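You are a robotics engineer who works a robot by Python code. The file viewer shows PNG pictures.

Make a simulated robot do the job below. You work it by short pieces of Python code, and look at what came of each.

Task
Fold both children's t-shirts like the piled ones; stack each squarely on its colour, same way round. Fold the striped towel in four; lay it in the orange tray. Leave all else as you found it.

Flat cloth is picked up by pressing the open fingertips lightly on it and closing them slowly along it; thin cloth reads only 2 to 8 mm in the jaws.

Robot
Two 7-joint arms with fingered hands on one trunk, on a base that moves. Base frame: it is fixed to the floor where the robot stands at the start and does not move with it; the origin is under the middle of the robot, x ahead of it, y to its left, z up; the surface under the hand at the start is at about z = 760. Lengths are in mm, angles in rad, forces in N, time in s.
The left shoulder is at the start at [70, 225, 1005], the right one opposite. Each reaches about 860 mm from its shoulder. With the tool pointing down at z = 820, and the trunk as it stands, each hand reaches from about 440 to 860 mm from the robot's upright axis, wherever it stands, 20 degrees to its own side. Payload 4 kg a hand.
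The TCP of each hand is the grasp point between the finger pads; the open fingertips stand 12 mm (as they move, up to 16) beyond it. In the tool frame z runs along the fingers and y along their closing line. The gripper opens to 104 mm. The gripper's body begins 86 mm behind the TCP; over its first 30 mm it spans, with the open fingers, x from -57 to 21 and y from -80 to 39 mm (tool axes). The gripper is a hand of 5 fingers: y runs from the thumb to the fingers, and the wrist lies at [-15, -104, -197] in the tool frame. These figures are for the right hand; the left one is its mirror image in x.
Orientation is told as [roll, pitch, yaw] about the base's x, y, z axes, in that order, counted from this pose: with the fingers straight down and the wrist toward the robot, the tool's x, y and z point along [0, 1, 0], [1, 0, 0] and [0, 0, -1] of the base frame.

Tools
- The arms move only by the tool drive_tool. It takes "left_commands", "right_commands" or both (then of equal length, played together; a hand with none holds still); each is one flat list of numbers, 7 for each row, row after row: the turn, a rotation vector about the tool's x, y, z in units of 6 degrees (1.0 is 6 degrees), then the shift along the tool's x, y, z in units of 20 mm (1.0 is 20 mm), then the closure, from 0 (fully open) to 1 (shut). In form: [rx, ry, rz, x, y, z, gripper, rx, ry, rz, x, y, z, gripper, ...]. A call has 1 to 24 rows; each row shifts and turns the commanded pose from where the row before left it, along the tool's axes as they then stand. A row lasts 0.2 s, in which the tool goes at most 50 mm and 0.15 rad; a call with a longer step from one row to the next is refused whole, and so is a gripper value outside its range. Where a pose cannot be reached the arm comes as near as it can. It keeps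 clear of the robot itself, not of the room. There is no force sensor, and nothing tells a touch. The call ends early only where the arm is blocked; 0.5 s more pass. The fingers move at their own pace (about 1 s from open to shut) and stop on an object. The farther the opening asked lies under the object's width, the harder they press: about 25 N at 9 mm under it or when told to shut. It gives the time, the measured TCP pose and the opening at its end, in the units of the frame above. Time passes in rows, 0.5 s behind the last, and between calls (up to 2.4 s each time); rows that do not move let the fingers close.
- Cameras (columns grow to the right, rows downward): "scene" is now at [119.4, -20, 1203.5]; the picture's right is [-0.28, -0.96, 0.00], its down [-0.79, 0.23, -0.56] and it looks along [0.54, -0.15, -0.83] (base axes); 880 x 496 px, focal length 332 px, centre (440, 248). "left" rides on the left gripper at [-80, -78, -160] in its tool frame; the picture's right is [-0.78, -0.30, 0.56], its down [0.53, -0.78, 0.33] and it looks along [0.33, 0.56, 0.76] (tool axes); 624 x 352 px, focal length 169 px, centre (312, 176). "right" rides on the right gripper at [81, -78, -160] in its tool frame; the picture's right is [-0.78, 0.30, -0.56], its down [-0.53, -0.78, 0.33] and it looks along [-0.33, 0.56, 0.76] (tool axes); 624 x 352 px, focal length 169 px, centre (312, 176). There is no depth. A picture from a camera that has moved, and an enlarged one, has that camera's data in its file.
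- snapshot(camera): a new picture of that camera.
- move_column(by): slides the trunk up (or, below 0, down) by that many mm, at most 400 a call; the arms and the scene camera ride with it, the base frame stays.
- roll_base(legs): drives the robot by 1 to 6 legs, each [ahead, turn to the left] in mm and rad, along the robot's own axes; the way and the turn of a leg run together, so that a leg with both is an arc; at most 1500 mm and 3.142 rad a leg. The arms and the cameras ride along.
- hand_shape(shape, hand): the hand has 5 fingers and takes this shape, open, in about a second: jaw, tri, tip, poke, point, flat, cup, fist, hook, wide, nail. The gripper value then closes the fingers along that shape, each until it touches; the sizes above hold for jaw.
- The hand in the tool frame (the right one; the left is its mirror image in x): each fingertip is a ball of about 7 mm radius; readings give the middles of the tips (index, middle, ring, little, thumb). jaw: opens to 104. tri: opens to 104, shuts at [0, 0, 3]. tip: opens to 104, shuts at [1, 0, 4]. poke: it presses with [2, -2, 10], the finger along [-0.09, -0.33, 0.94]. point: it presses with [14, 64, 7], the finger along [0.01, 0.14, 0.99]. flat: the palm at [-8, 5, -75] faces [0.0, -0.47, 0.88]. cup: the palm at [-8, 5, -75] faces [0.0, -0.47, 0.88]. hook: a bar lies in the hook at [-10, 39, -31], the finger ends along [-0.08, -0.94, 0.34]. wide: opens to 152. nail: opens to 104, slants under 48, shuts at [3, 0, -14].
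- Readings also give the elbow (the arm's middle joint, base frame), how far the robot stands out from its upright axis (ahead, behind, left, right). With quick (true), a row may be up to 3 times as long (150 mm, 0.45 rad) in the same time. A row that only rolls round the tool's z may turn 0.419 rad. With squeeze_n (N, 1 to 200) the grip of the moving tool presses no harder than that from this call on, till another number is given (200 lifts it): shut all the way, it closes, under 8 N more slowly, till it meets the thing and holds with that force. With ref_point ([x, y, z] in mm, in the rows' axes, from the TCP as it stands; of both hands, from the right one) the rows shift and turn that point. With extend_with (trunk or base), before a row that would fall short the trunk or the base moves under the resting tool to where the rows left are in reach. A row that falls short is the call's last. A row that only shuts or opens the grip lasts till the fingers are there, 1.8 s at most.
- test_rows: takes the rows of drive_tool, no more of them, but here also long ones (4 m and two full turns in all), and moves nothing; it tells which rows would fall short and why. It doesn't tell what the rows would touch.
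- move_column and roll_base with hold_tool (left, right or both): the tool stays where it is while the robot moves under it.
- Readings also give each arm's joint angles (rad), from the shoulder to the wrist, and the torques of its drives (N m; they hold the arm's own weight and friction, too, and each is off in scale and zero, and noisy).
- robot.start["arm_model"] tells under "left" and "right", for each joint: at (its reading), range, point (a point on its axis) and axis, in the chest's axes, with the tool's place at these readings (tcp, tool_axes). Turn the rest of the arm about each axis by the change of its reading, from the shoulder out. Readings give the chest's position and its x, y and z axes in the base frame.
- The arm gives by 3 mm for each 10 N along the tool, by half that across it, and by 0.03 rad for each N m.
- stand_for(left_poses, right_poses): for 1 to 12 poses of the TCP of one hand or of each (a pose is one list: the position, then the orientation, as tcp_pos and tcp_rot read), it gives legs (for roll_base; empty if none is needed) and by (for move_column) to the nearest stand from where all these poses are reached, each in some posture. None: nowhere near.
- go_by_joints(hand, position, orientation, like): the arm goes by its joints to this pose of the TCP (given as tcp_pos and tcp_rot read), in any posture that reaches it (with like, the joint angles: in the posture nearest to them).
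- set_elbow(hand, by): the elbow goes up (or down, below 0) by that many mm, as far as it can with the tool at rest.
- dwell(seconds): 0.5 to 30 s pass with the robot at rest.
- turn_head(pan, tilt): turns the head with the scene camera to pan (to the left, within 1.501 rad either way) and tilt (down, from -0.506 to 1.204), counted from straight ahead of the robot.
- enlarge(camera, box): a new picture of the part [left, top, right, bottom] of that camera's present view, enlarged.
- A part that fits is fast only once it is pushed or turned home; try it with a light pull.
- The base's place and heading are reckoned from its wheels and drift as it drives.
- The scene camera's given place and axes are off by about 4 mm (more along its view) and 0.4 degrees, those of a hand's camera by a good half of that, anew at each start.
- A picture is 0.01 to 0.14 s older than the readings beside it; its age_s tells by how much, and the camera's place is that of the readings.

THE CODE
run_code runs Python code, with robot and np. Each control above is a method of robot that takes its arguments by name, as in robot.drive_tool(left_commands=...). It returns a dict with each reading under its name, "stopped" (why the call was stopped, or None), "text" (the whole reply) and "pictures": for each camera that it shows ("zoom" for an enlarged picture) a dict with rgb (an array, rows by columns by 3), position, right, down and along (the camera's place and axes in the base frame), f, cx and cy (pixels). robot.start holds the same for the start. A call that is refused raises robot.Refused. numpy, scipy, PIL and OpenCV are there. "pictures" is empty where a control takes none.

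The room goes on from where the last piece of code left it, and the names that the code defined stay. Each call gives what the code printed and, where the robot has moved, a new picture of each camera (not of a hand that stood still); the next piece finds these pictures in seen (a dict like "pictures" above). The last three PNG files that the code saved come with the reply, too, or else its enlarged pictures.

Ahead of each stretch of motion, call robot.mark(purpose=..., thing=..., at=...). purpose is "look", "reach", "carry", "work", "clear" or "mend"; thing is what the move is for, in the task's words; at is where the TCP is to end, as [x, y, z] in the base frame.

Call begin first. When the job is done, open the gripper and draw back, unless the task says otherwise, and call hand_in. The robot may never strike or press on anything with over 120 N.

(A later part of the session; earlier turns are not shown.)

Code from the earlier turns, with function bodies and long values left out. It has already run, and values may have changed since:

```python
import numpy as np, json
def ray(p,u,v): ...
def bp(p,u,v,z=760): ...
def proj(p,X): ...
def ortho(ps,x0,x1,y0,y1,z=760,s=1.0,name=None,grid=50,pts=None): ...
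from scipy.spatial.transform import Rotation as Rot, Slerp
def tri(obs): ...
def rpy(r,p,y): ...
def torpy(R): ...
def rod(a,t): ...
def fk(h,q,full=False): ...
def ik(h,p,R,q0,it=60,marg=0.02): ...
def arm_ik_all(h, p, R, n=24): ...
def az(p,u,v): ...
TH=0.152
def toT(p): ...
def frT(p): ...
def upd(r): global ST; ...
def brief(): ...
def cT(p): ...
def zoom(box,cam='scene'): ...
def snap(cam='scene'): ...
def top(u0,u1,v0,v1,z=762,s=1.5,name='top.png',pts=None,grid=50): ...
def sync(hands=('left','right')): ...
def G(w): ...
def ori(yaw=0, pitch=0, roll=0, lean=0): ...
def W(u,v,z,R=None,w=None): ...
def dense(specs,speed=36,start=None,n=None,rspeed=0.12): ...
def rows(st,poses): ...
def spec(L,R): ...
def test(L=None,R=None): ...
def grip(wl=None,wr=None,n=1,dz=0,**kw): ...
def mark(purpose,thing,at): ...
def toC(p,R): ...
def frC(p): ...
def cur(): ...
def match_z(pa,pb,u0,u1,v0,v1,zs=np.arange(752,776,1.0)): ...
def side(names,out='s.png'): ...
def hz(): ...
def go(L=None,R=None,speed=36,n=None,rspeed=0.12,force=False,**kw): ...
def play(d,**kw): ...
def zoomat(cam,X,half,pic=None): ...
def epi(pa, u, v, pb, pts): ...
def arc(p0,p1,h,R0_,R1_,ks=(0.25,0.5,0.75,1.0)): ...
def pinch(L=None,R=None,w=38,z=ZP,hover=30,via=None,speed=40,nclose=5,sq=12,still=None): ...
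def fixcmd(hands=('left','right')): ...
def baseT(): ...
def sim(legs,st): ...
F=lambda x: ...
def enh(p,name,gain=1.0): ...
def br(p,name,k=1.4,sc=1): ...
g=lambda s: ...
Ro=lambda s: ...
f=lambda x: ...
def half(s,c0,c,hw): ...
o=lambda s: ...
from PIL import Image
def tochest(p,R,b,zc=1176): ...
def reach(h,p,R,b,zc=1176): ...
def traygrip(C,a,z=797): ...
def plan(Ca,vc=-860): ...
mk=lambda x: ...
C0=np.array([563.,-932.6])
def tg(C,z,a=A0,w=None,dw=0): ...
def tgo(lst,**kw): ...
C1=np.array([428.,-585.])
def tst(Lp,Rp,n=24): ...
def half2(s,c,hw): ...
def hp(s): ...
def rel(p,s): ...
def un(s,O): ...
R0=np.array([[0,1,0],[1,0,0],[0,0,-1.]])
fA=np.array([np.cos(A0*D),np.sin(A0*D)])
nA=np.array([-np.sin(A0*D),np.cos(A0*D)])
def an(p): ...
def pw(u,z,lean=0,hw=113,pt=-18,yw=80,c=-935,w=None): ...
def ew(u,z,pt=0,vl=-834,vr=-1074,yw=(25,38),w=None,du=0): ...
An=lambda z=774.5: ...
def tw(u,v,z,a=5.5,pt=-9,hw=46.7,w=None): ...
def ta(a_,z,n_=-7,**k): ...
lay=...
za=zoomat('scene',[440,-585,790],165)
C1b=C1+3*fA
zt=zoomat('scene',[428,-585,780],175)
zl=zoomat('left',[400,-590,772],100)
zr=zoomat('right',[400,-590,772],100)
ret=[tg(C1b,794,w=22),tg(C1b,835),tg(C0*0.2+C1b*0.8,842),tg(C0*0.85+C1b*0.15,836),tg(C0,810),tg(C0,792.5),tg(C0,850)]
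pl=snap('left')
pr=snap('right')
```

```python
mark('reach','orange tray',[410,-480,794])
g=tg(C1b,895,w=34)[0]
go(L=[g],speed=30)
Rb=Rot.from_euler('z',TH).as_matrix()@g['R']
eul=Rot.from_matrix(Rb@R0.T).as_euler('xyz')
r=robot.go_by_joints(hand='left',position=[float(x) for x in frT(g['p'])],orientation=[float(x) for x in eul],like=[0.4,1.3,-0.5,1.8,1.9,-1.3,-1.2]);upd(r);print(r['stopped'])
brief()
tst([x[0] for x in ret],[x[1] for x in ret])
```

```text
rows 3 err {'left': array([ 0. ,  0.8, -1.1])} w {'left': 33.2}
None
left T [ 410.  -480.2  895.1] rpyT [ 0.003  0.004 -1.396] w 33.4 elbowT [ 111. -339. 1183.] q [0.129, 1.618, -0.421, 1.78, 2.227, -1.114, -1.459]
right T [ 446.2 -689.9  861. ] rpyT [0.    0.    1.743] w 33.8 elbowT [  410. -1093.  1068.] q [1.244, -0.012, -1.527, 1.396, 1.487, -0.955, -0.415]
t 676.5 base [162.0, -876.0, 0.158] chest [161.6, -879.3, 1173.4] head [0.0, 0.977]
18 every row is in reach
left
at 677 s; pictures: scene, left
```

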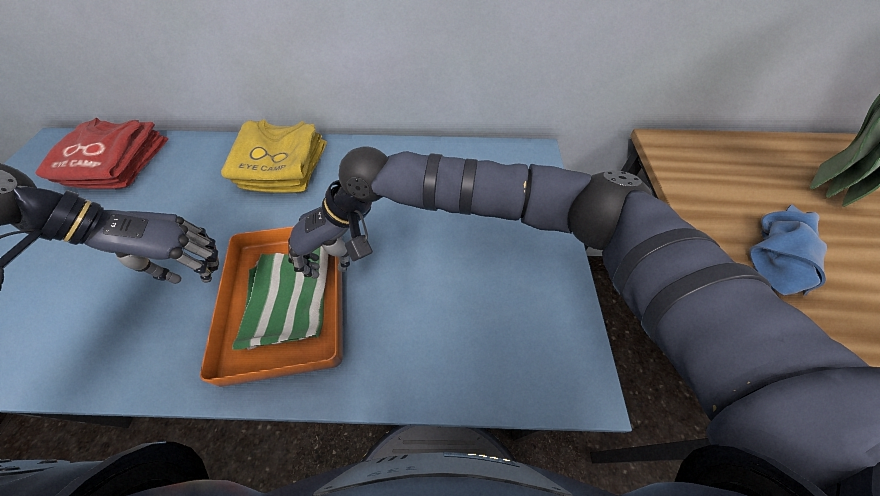

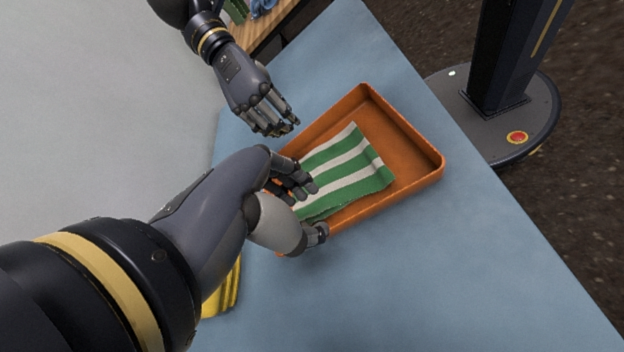

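```python
mark('reach','orange tray',[410,-480,794])
tgo([tg(C1b,830,w=24),tg(C1b,794,w=22)],speed=26)
grip(0,0,n=3,squeeze_n=16)
brief()
mark('carry','orange tray',[542,-828,793])
tgo([tg(C1b,828)],speed=14)
brief()
```

```text
rows 5 err {'left': array([-0.5, -0.1, -0.7]), 'right': array([ 0.6, -0.2, -1.2])} w {'left': 22.2, 'right': 22.6}
rows 3 err {'left': array([-0.2,  1.9,  0. ]), 'right': array([ 1.6, -2.3, -2. ])} w {'left': 8.9, 'right': 8.7}
left T [ 409.6 -478.   794. ] rpyT [ 0.002  0.003 -1.396] w 8.9 elbowT [ 118. -346. 1105.] q [0.096, 1.386, -0.48, 1.644, 2.039, -1.082, -1.531]
right T [ 447.7 -692.4  792. ] rpyT [0.002 0.003 1.742] w 8.7 elbowT [  395. -1088.  1032.] q [1.126, -0.028, -1.571, 1.292, 1.442, -0.881, -0.518]
t 680.0 base [162.0, -876.0, 0.158] chest [161.8, -879.2, 1173.4] head [0.0, 0.977]
rows 4 err {'left': array([-0.3,  1.7, -1.2]), 'right': array([ 0.9, -1.6, -2.3])} w {'left': 8.0, 'right': 5.5}
left T [ 409.5 -478.2  826.8] rpyT [ 0.     0.002 -1.398] w 8.0 elbowT [ 116. -341. 1131.] q [0.093, 1.459, -0.45, 1.695, 2.094, -1.093, -1.504]
right T [ 447.  -691.7  825.7] rpyT [0.002 0.002 1.745] w 5.5 elbowT [  403. -1092.  1051.] q [1.187, -0.016, -1.559, 1.349, 1.466, -0.913, -0.466]
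t 681.2 base [162.0, -876.0, 0.158] chest [161.8, -878.9, 1174.5] head [0.0, 0.977]
at 681 s; pictures: scene, right, left
```

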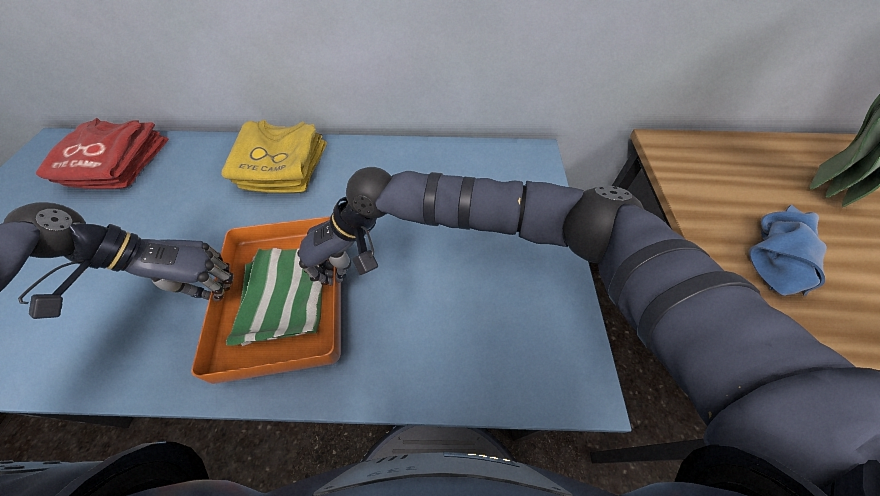

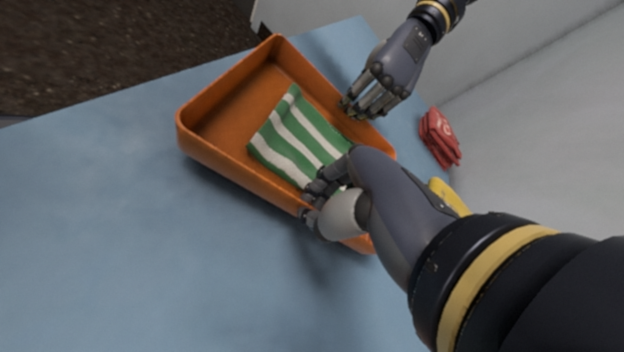

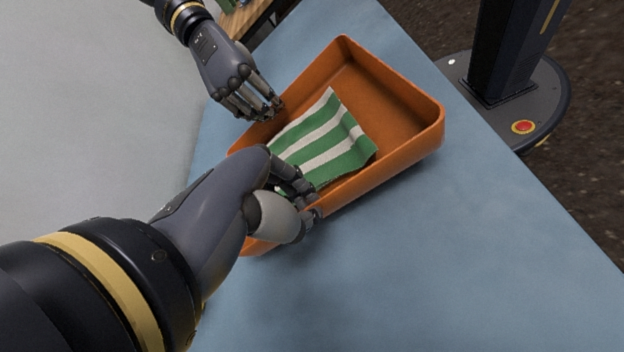

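```python
tgo([tg(C0*0.2+C1b*0.8,838,dw=0.8),tg(C0*0.85+C1b*0.15,834,dw=0.8),tg(C0,812,dw=0.8)],speed=32)
tgo([tg(C0,793.5,dw=0.8)],speed=8)
brief()
mark('clear','orange tray',[542,-828,850])
grip(22,22,n=2)
tgo([tg(C0,850,w=24)],speed=24)
brief()
zt=zoomat('scene',[563,-933,790],185);br(zt,'b.png',1.1,1)
pts=[C0+a_*fA+n_*nA for a_ in(-149,0,149) for n_ in(-108,0,108)]
ortho([zt],360,780,-1100,-750,z=810,s=2.2,name='a.png',grid=20,pts=pts)
zl=zoomat('left',[540,-933,772],105);zr=zoomat('right',[540,-933,772],105)
Image.fromarray(np.clip(np.vstack([zl['rgb'],zr['rgb']])*1.2,0,255).astype(np.uint8)).save('c.png')
```

```text
rows 13 err {'left': array([-0.5,  1. , -0.8]), 'right': array([ 1. , -1.5, -2.2])} w {'left': 7.0, 'right': 5.5}
rows 4 err {'left': array([-0.2,  1.1,  8.6]), 'right': array([ 1.6, -1.2,  8.2])} w {'left': 7.2, 'right': 6.1}
left T [ 541.5 -826.2  802.1] rpyT [ 0.01  -0.004 -1.398] w 7.2 elbowT [ 302. -522.  963.] q [0.731, 0.501, -0.876, 1.574, 1.246, -1.208, -0.696]
right T [  579.9 -1040.1   801.7] rpyT [-0.009  0.     1.742] w 6.1 elbowT [  350. -1295.  1055.] q [1.108, 0.628, -1.337, 1.229, 1.871, -1.182, -1.333]
t 685.5 base [162.0, -876.0, 0.158] chest [158.2, -879.6, 1175.0] head [0.0, 0.977]
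rows 2 err {'left': array([-0.2, -0.2,  0.2]), 'right': array([ 1.2,  0.5, -0.7])} w {'left': 23.0, 'right': 22.2}
rows 4 err {'left': array([ 0.2, -0.1,  0.3]), 'right': array([ 1.1,  0.1, -1.1])} w {'left': 25.5, 'right': 23.2}
left T [ 542.1 -828.1  850.3] rpyT [ 0.002  0.    -1.398] w 25.5 elbowT [ 315. -519.  978.] q [0.799, 0.513, -0.85, 1.651, 1.276, -1.299, -0.606]
right T [  579.3 -1038.1   848.9] rpyT [0.    0.    1.743] w 23.2 elbowT [  352. -1306.  1077.] q [1.189, 0.667, -1.337, 1.319, 1.892, -1.232, -1.241]
t 688.2 base [162.0, -876.0, 0.158] chest [161.7, -879.4, 1174.1] head [0.0, 0.977]
at 688 s; pictures: scene, right, left, b.png, a.png, c.png
```

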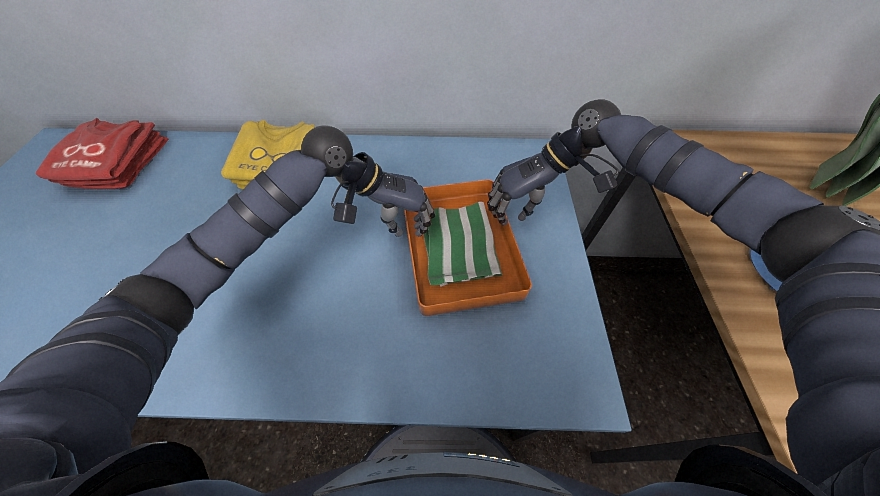

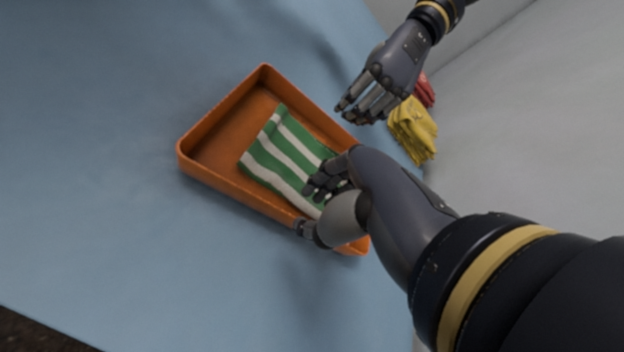

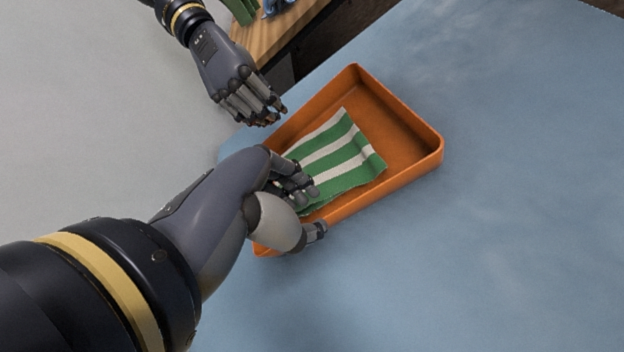

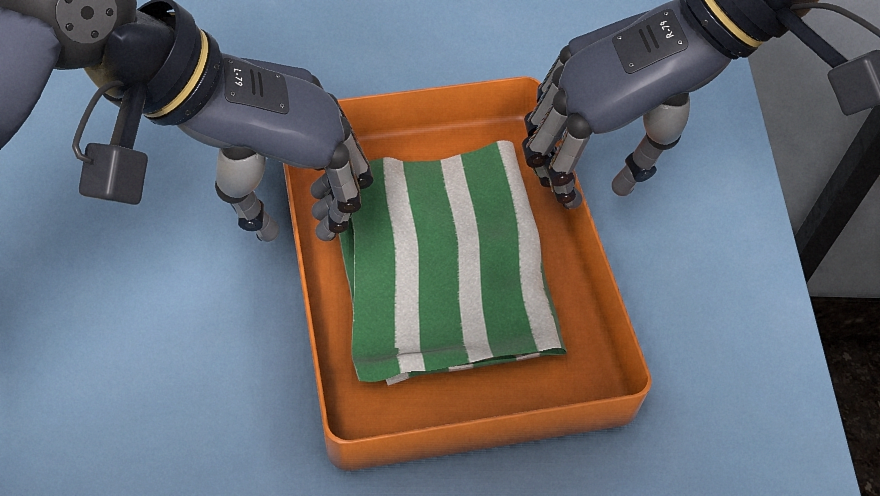

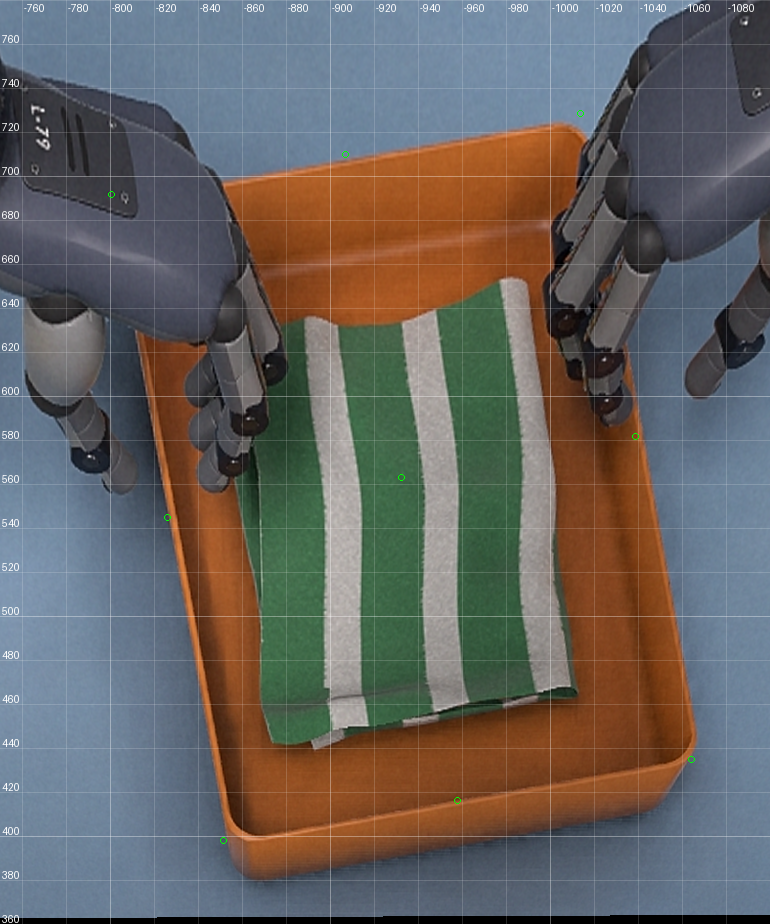

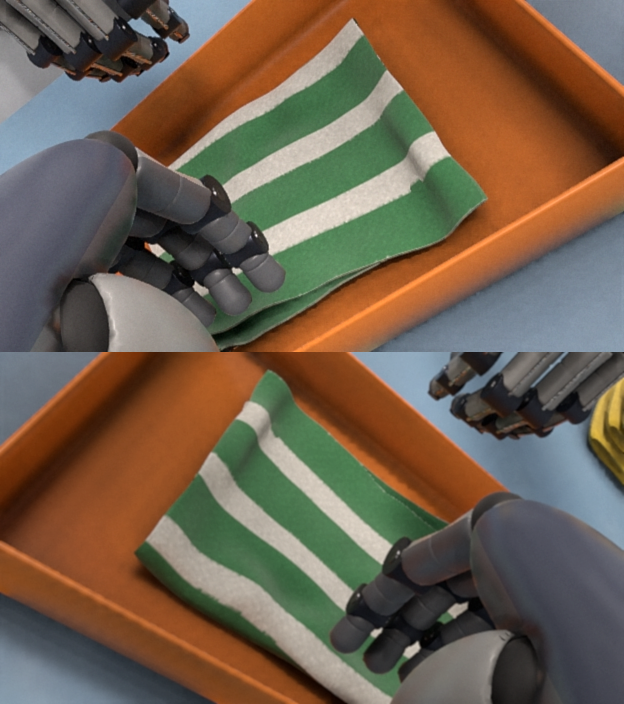

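```python
brief()
p=robot.snapshot(camera='scene')
from PIL import Image
Image.fromarray(p['pictures']['scene']['rgb']).resize((1760,992),Image.LANCZOS).save('/tmp/s_now.png')
```

```text
left T [ 542.1 -828.1  850.3] rpyT [ 0.002  0.    -1.398] w 25.5 elbowT [ 315. -519.  978.] q [0.799, 0.513, -0.85, 1.651, 1.276, -1.299, -0.606]
right T [  579.3 -1038.1   848.9] rpyT [0.    0.    1.743] w 23.2 elbowT [  352. -1306.  1077.] q [1.189, 0.667, -1.337, 1.319, 1.892, -1.232, -1.241]
t 688.2 base [162.0, -876.0, 0.158] chest [161.7, -879.4, 1174.1] head [0.0, 0.977]
at 688 s; pictures: s_now.png
```

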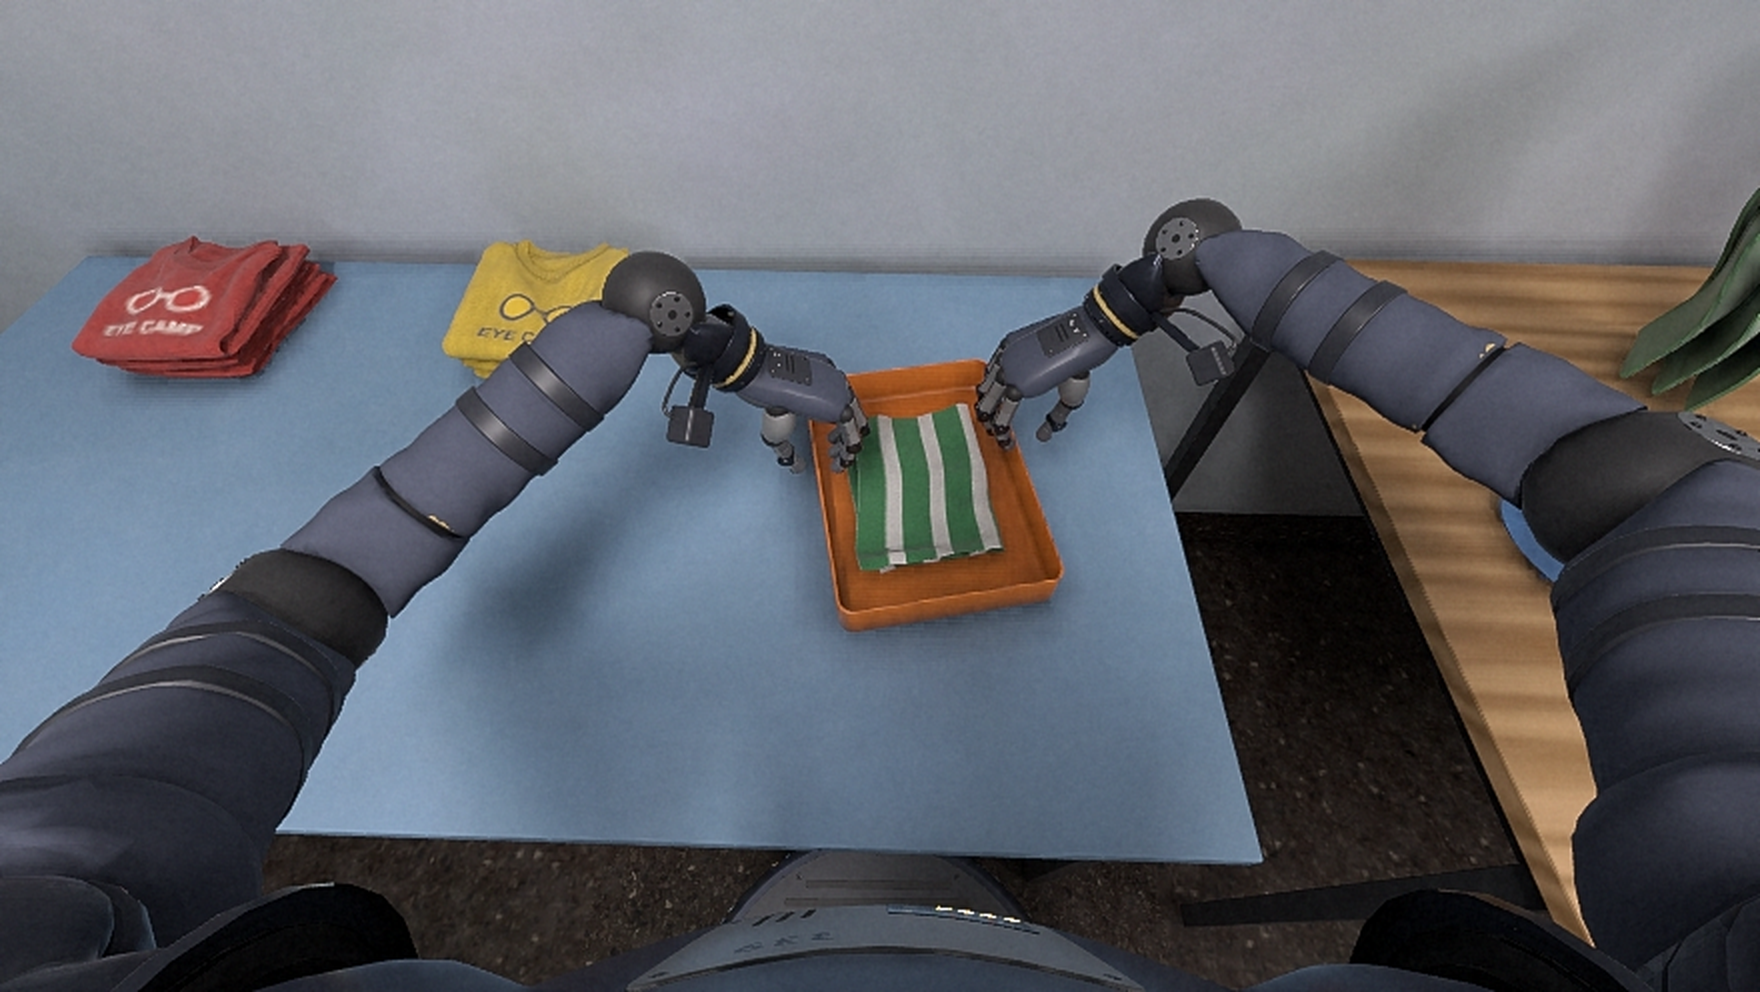

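```python
z1=zoomat('scene',[570,-935,770],170)
z2=zoomat('left',[540,-935,770],150)
z3=zoomat('right',[540,-935,770],150)
```

```text
at 688 s; pictures: 1245_zoom.png, 1247_zoom.png, 1249_zoom.png
```

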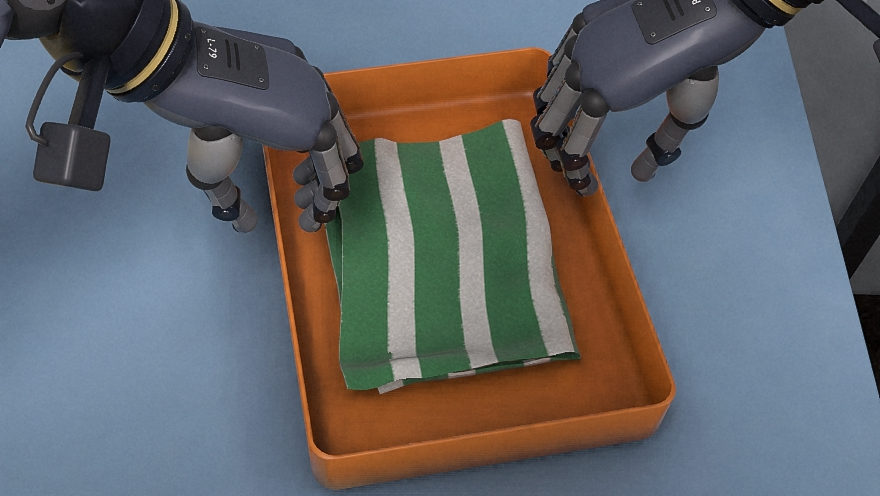

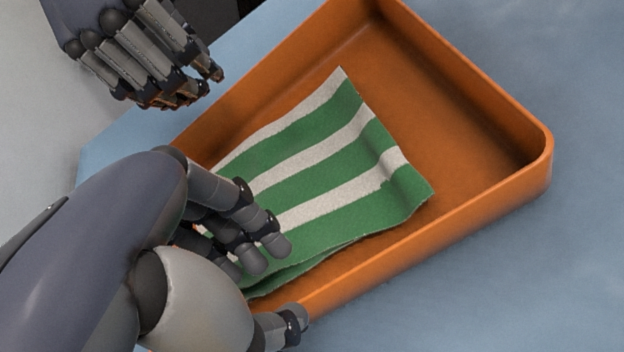

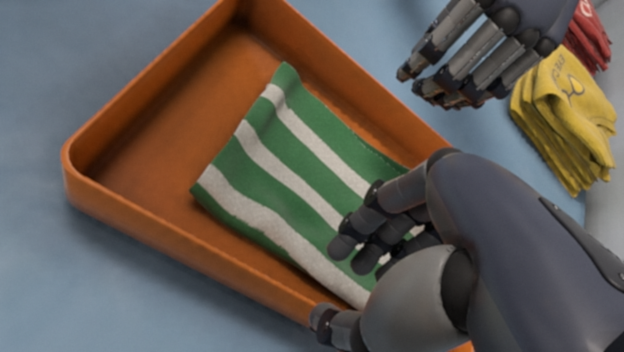

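```python
mark('clear','orange tray with the striped towel',[400,-690,920])
r=go(L=[W(525,-805,885,ori(-68),55),W(400,-690,920,ori(-25),104)],
     R=[W(560,-1050,885,ori(85),55),W(400,-1090,920,ori(25),104)],speed=36)
brief()
```

```text
Traceback (most recent call last):
  File "code233", line 2, in <module>
    r=go(L=[W(525,-805,885,ori(-68),55),W(400,-690,920,ori(-25),104)],
  File "code22", line 7, in go
    raise RuntimeError('not moved: '+t.split('fingertips')[0])
RuntimeError: not moved: left hand would fall short: row 12 (row 12: joint 4 at its end (1 is at the shoulder); short by 11.0 mm and 0.035 rad; the last pose is in reach with the trunk moved by 50.0 mm; with extend_with the robot looks for a place from which the rows are in reach)
right hand would fall short: row 12 (row 12: joint 4 at its end (1 is at the shoulder); short by 10.0 mm and 0.035 rad; the last pose is in reach with the trunk moved by 50.0 mm; with extend_with the robot looks for a place from which the rows are in reach)
left
at 688 s; pictures: scene
```

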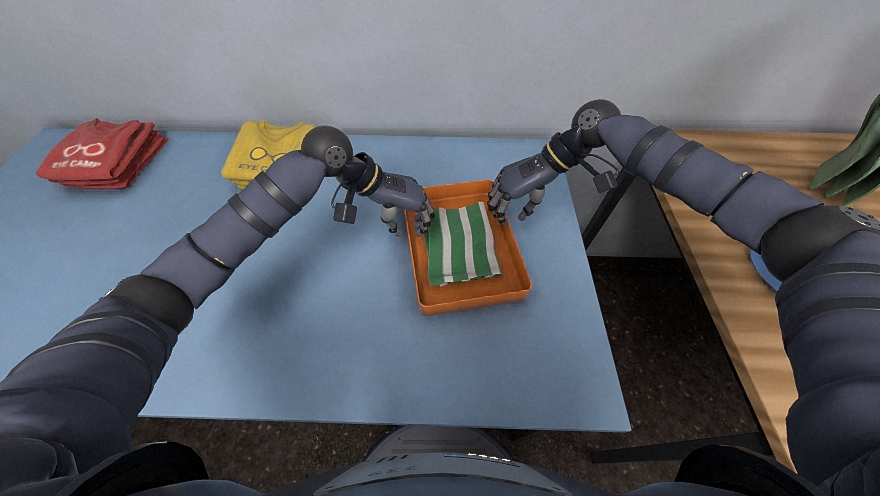

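```python
mark('clear','orange tray with the striped towel',[425,-660,905])
r=go(L=[W(528,-805,882,ori(-70),55),W(425,-660,905,ori(-35),104)],
     R=[W(560,-1052,882,ori(87),55),W(425,-1120,905,ori(35),104)],speed=36)
brief()
```

```text
rows 11 err {'left': array([-0.4, -0.3, -0.2]), 'right': array([ 1.2, -0.7, -0.4])} w {'left': 102.2, 'right': 96.7}
left T [ 424.6 -660.3  904.8] rpyT [-0.002 -0.002 -0.611] w 102.2 elbowT [ 142. -357. 1073.] q [0.279, 1.258, -0.449, 2.386, 1.052, -1.065, 0.335]
right T [  426.2 -1120.7   904.6] rpyT [0.002 0.    0.614] w 96.7 elbowT [  167. -1441.  1145.] q [1.115, 1.408, -1.382, 2.391, 1.028, -0.859, 0.513]
t 690.8 base [162.0, -876.0, 0.158] chest [161.8, -879.5, 1173.6] head [0.0, 0.977]
at 691 s; pictures: scene, right, left
```

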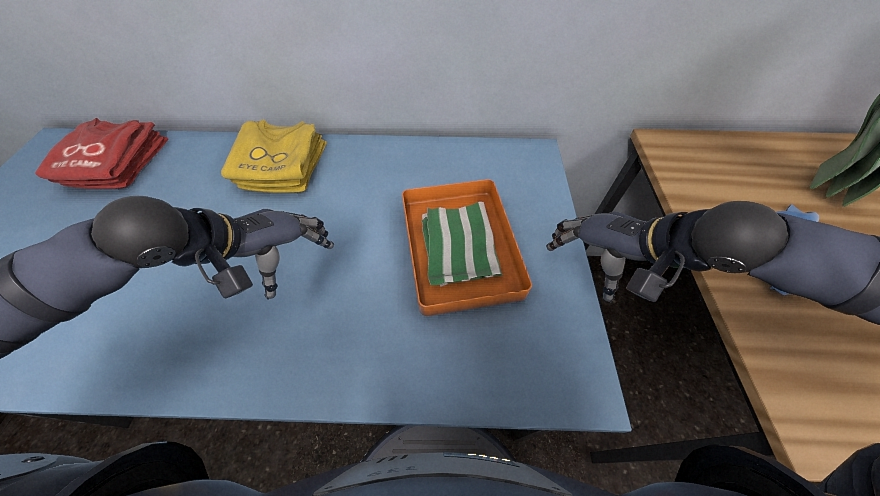

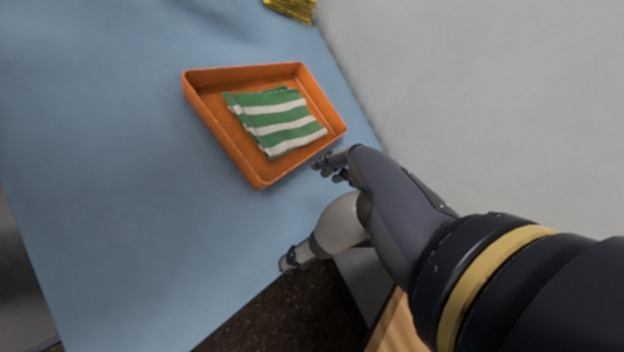

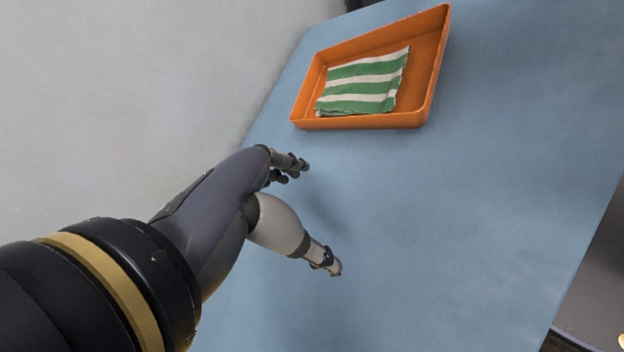

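```python
a=zoom([20,105,185,200]); b=zoom([195,105,360,200]); c=zoom([360,170,580,325])
```

```text
at 694 s; pictures: 1255_zoom.png, 1256_zoom.png, 1257_zoom.png
```

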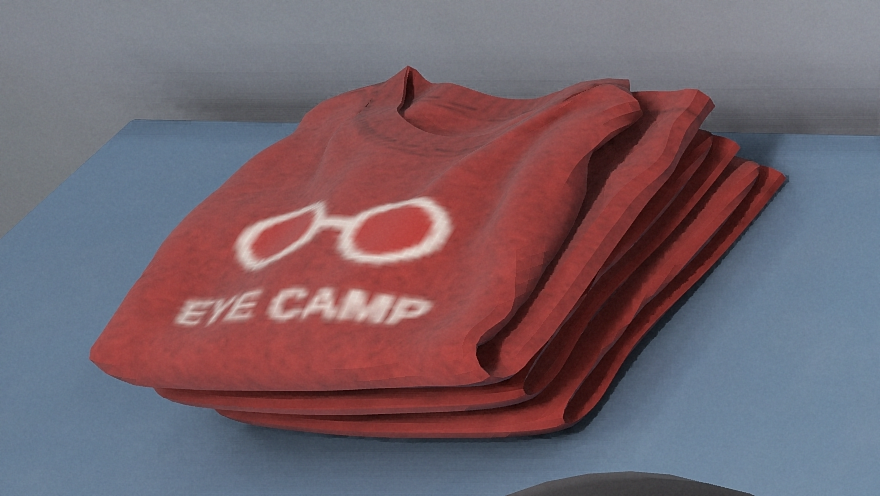

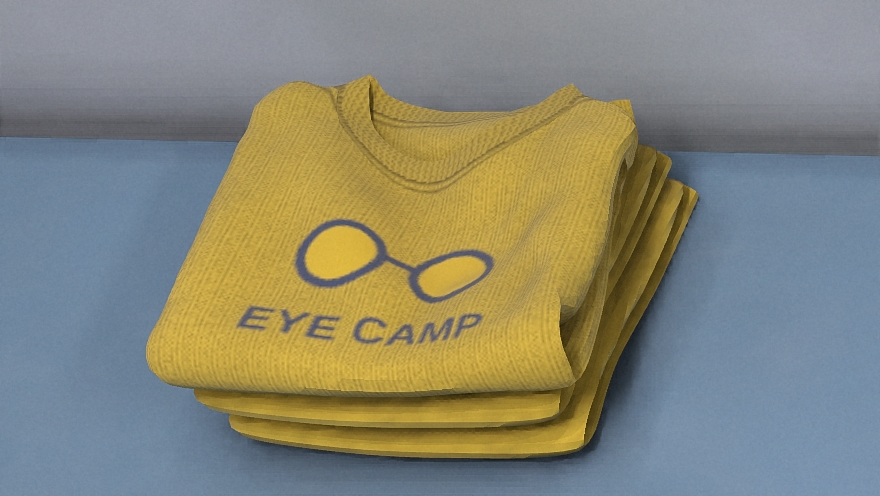

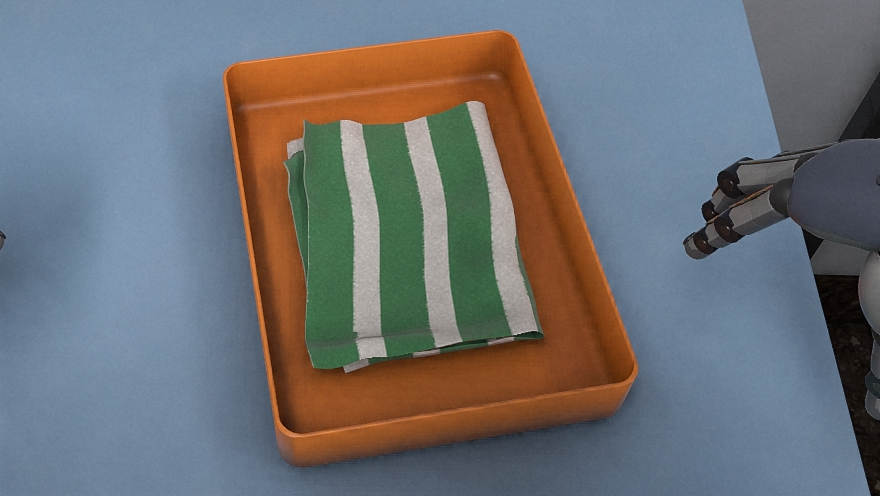

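Request:
hand_in()

```text
Handed in.
```

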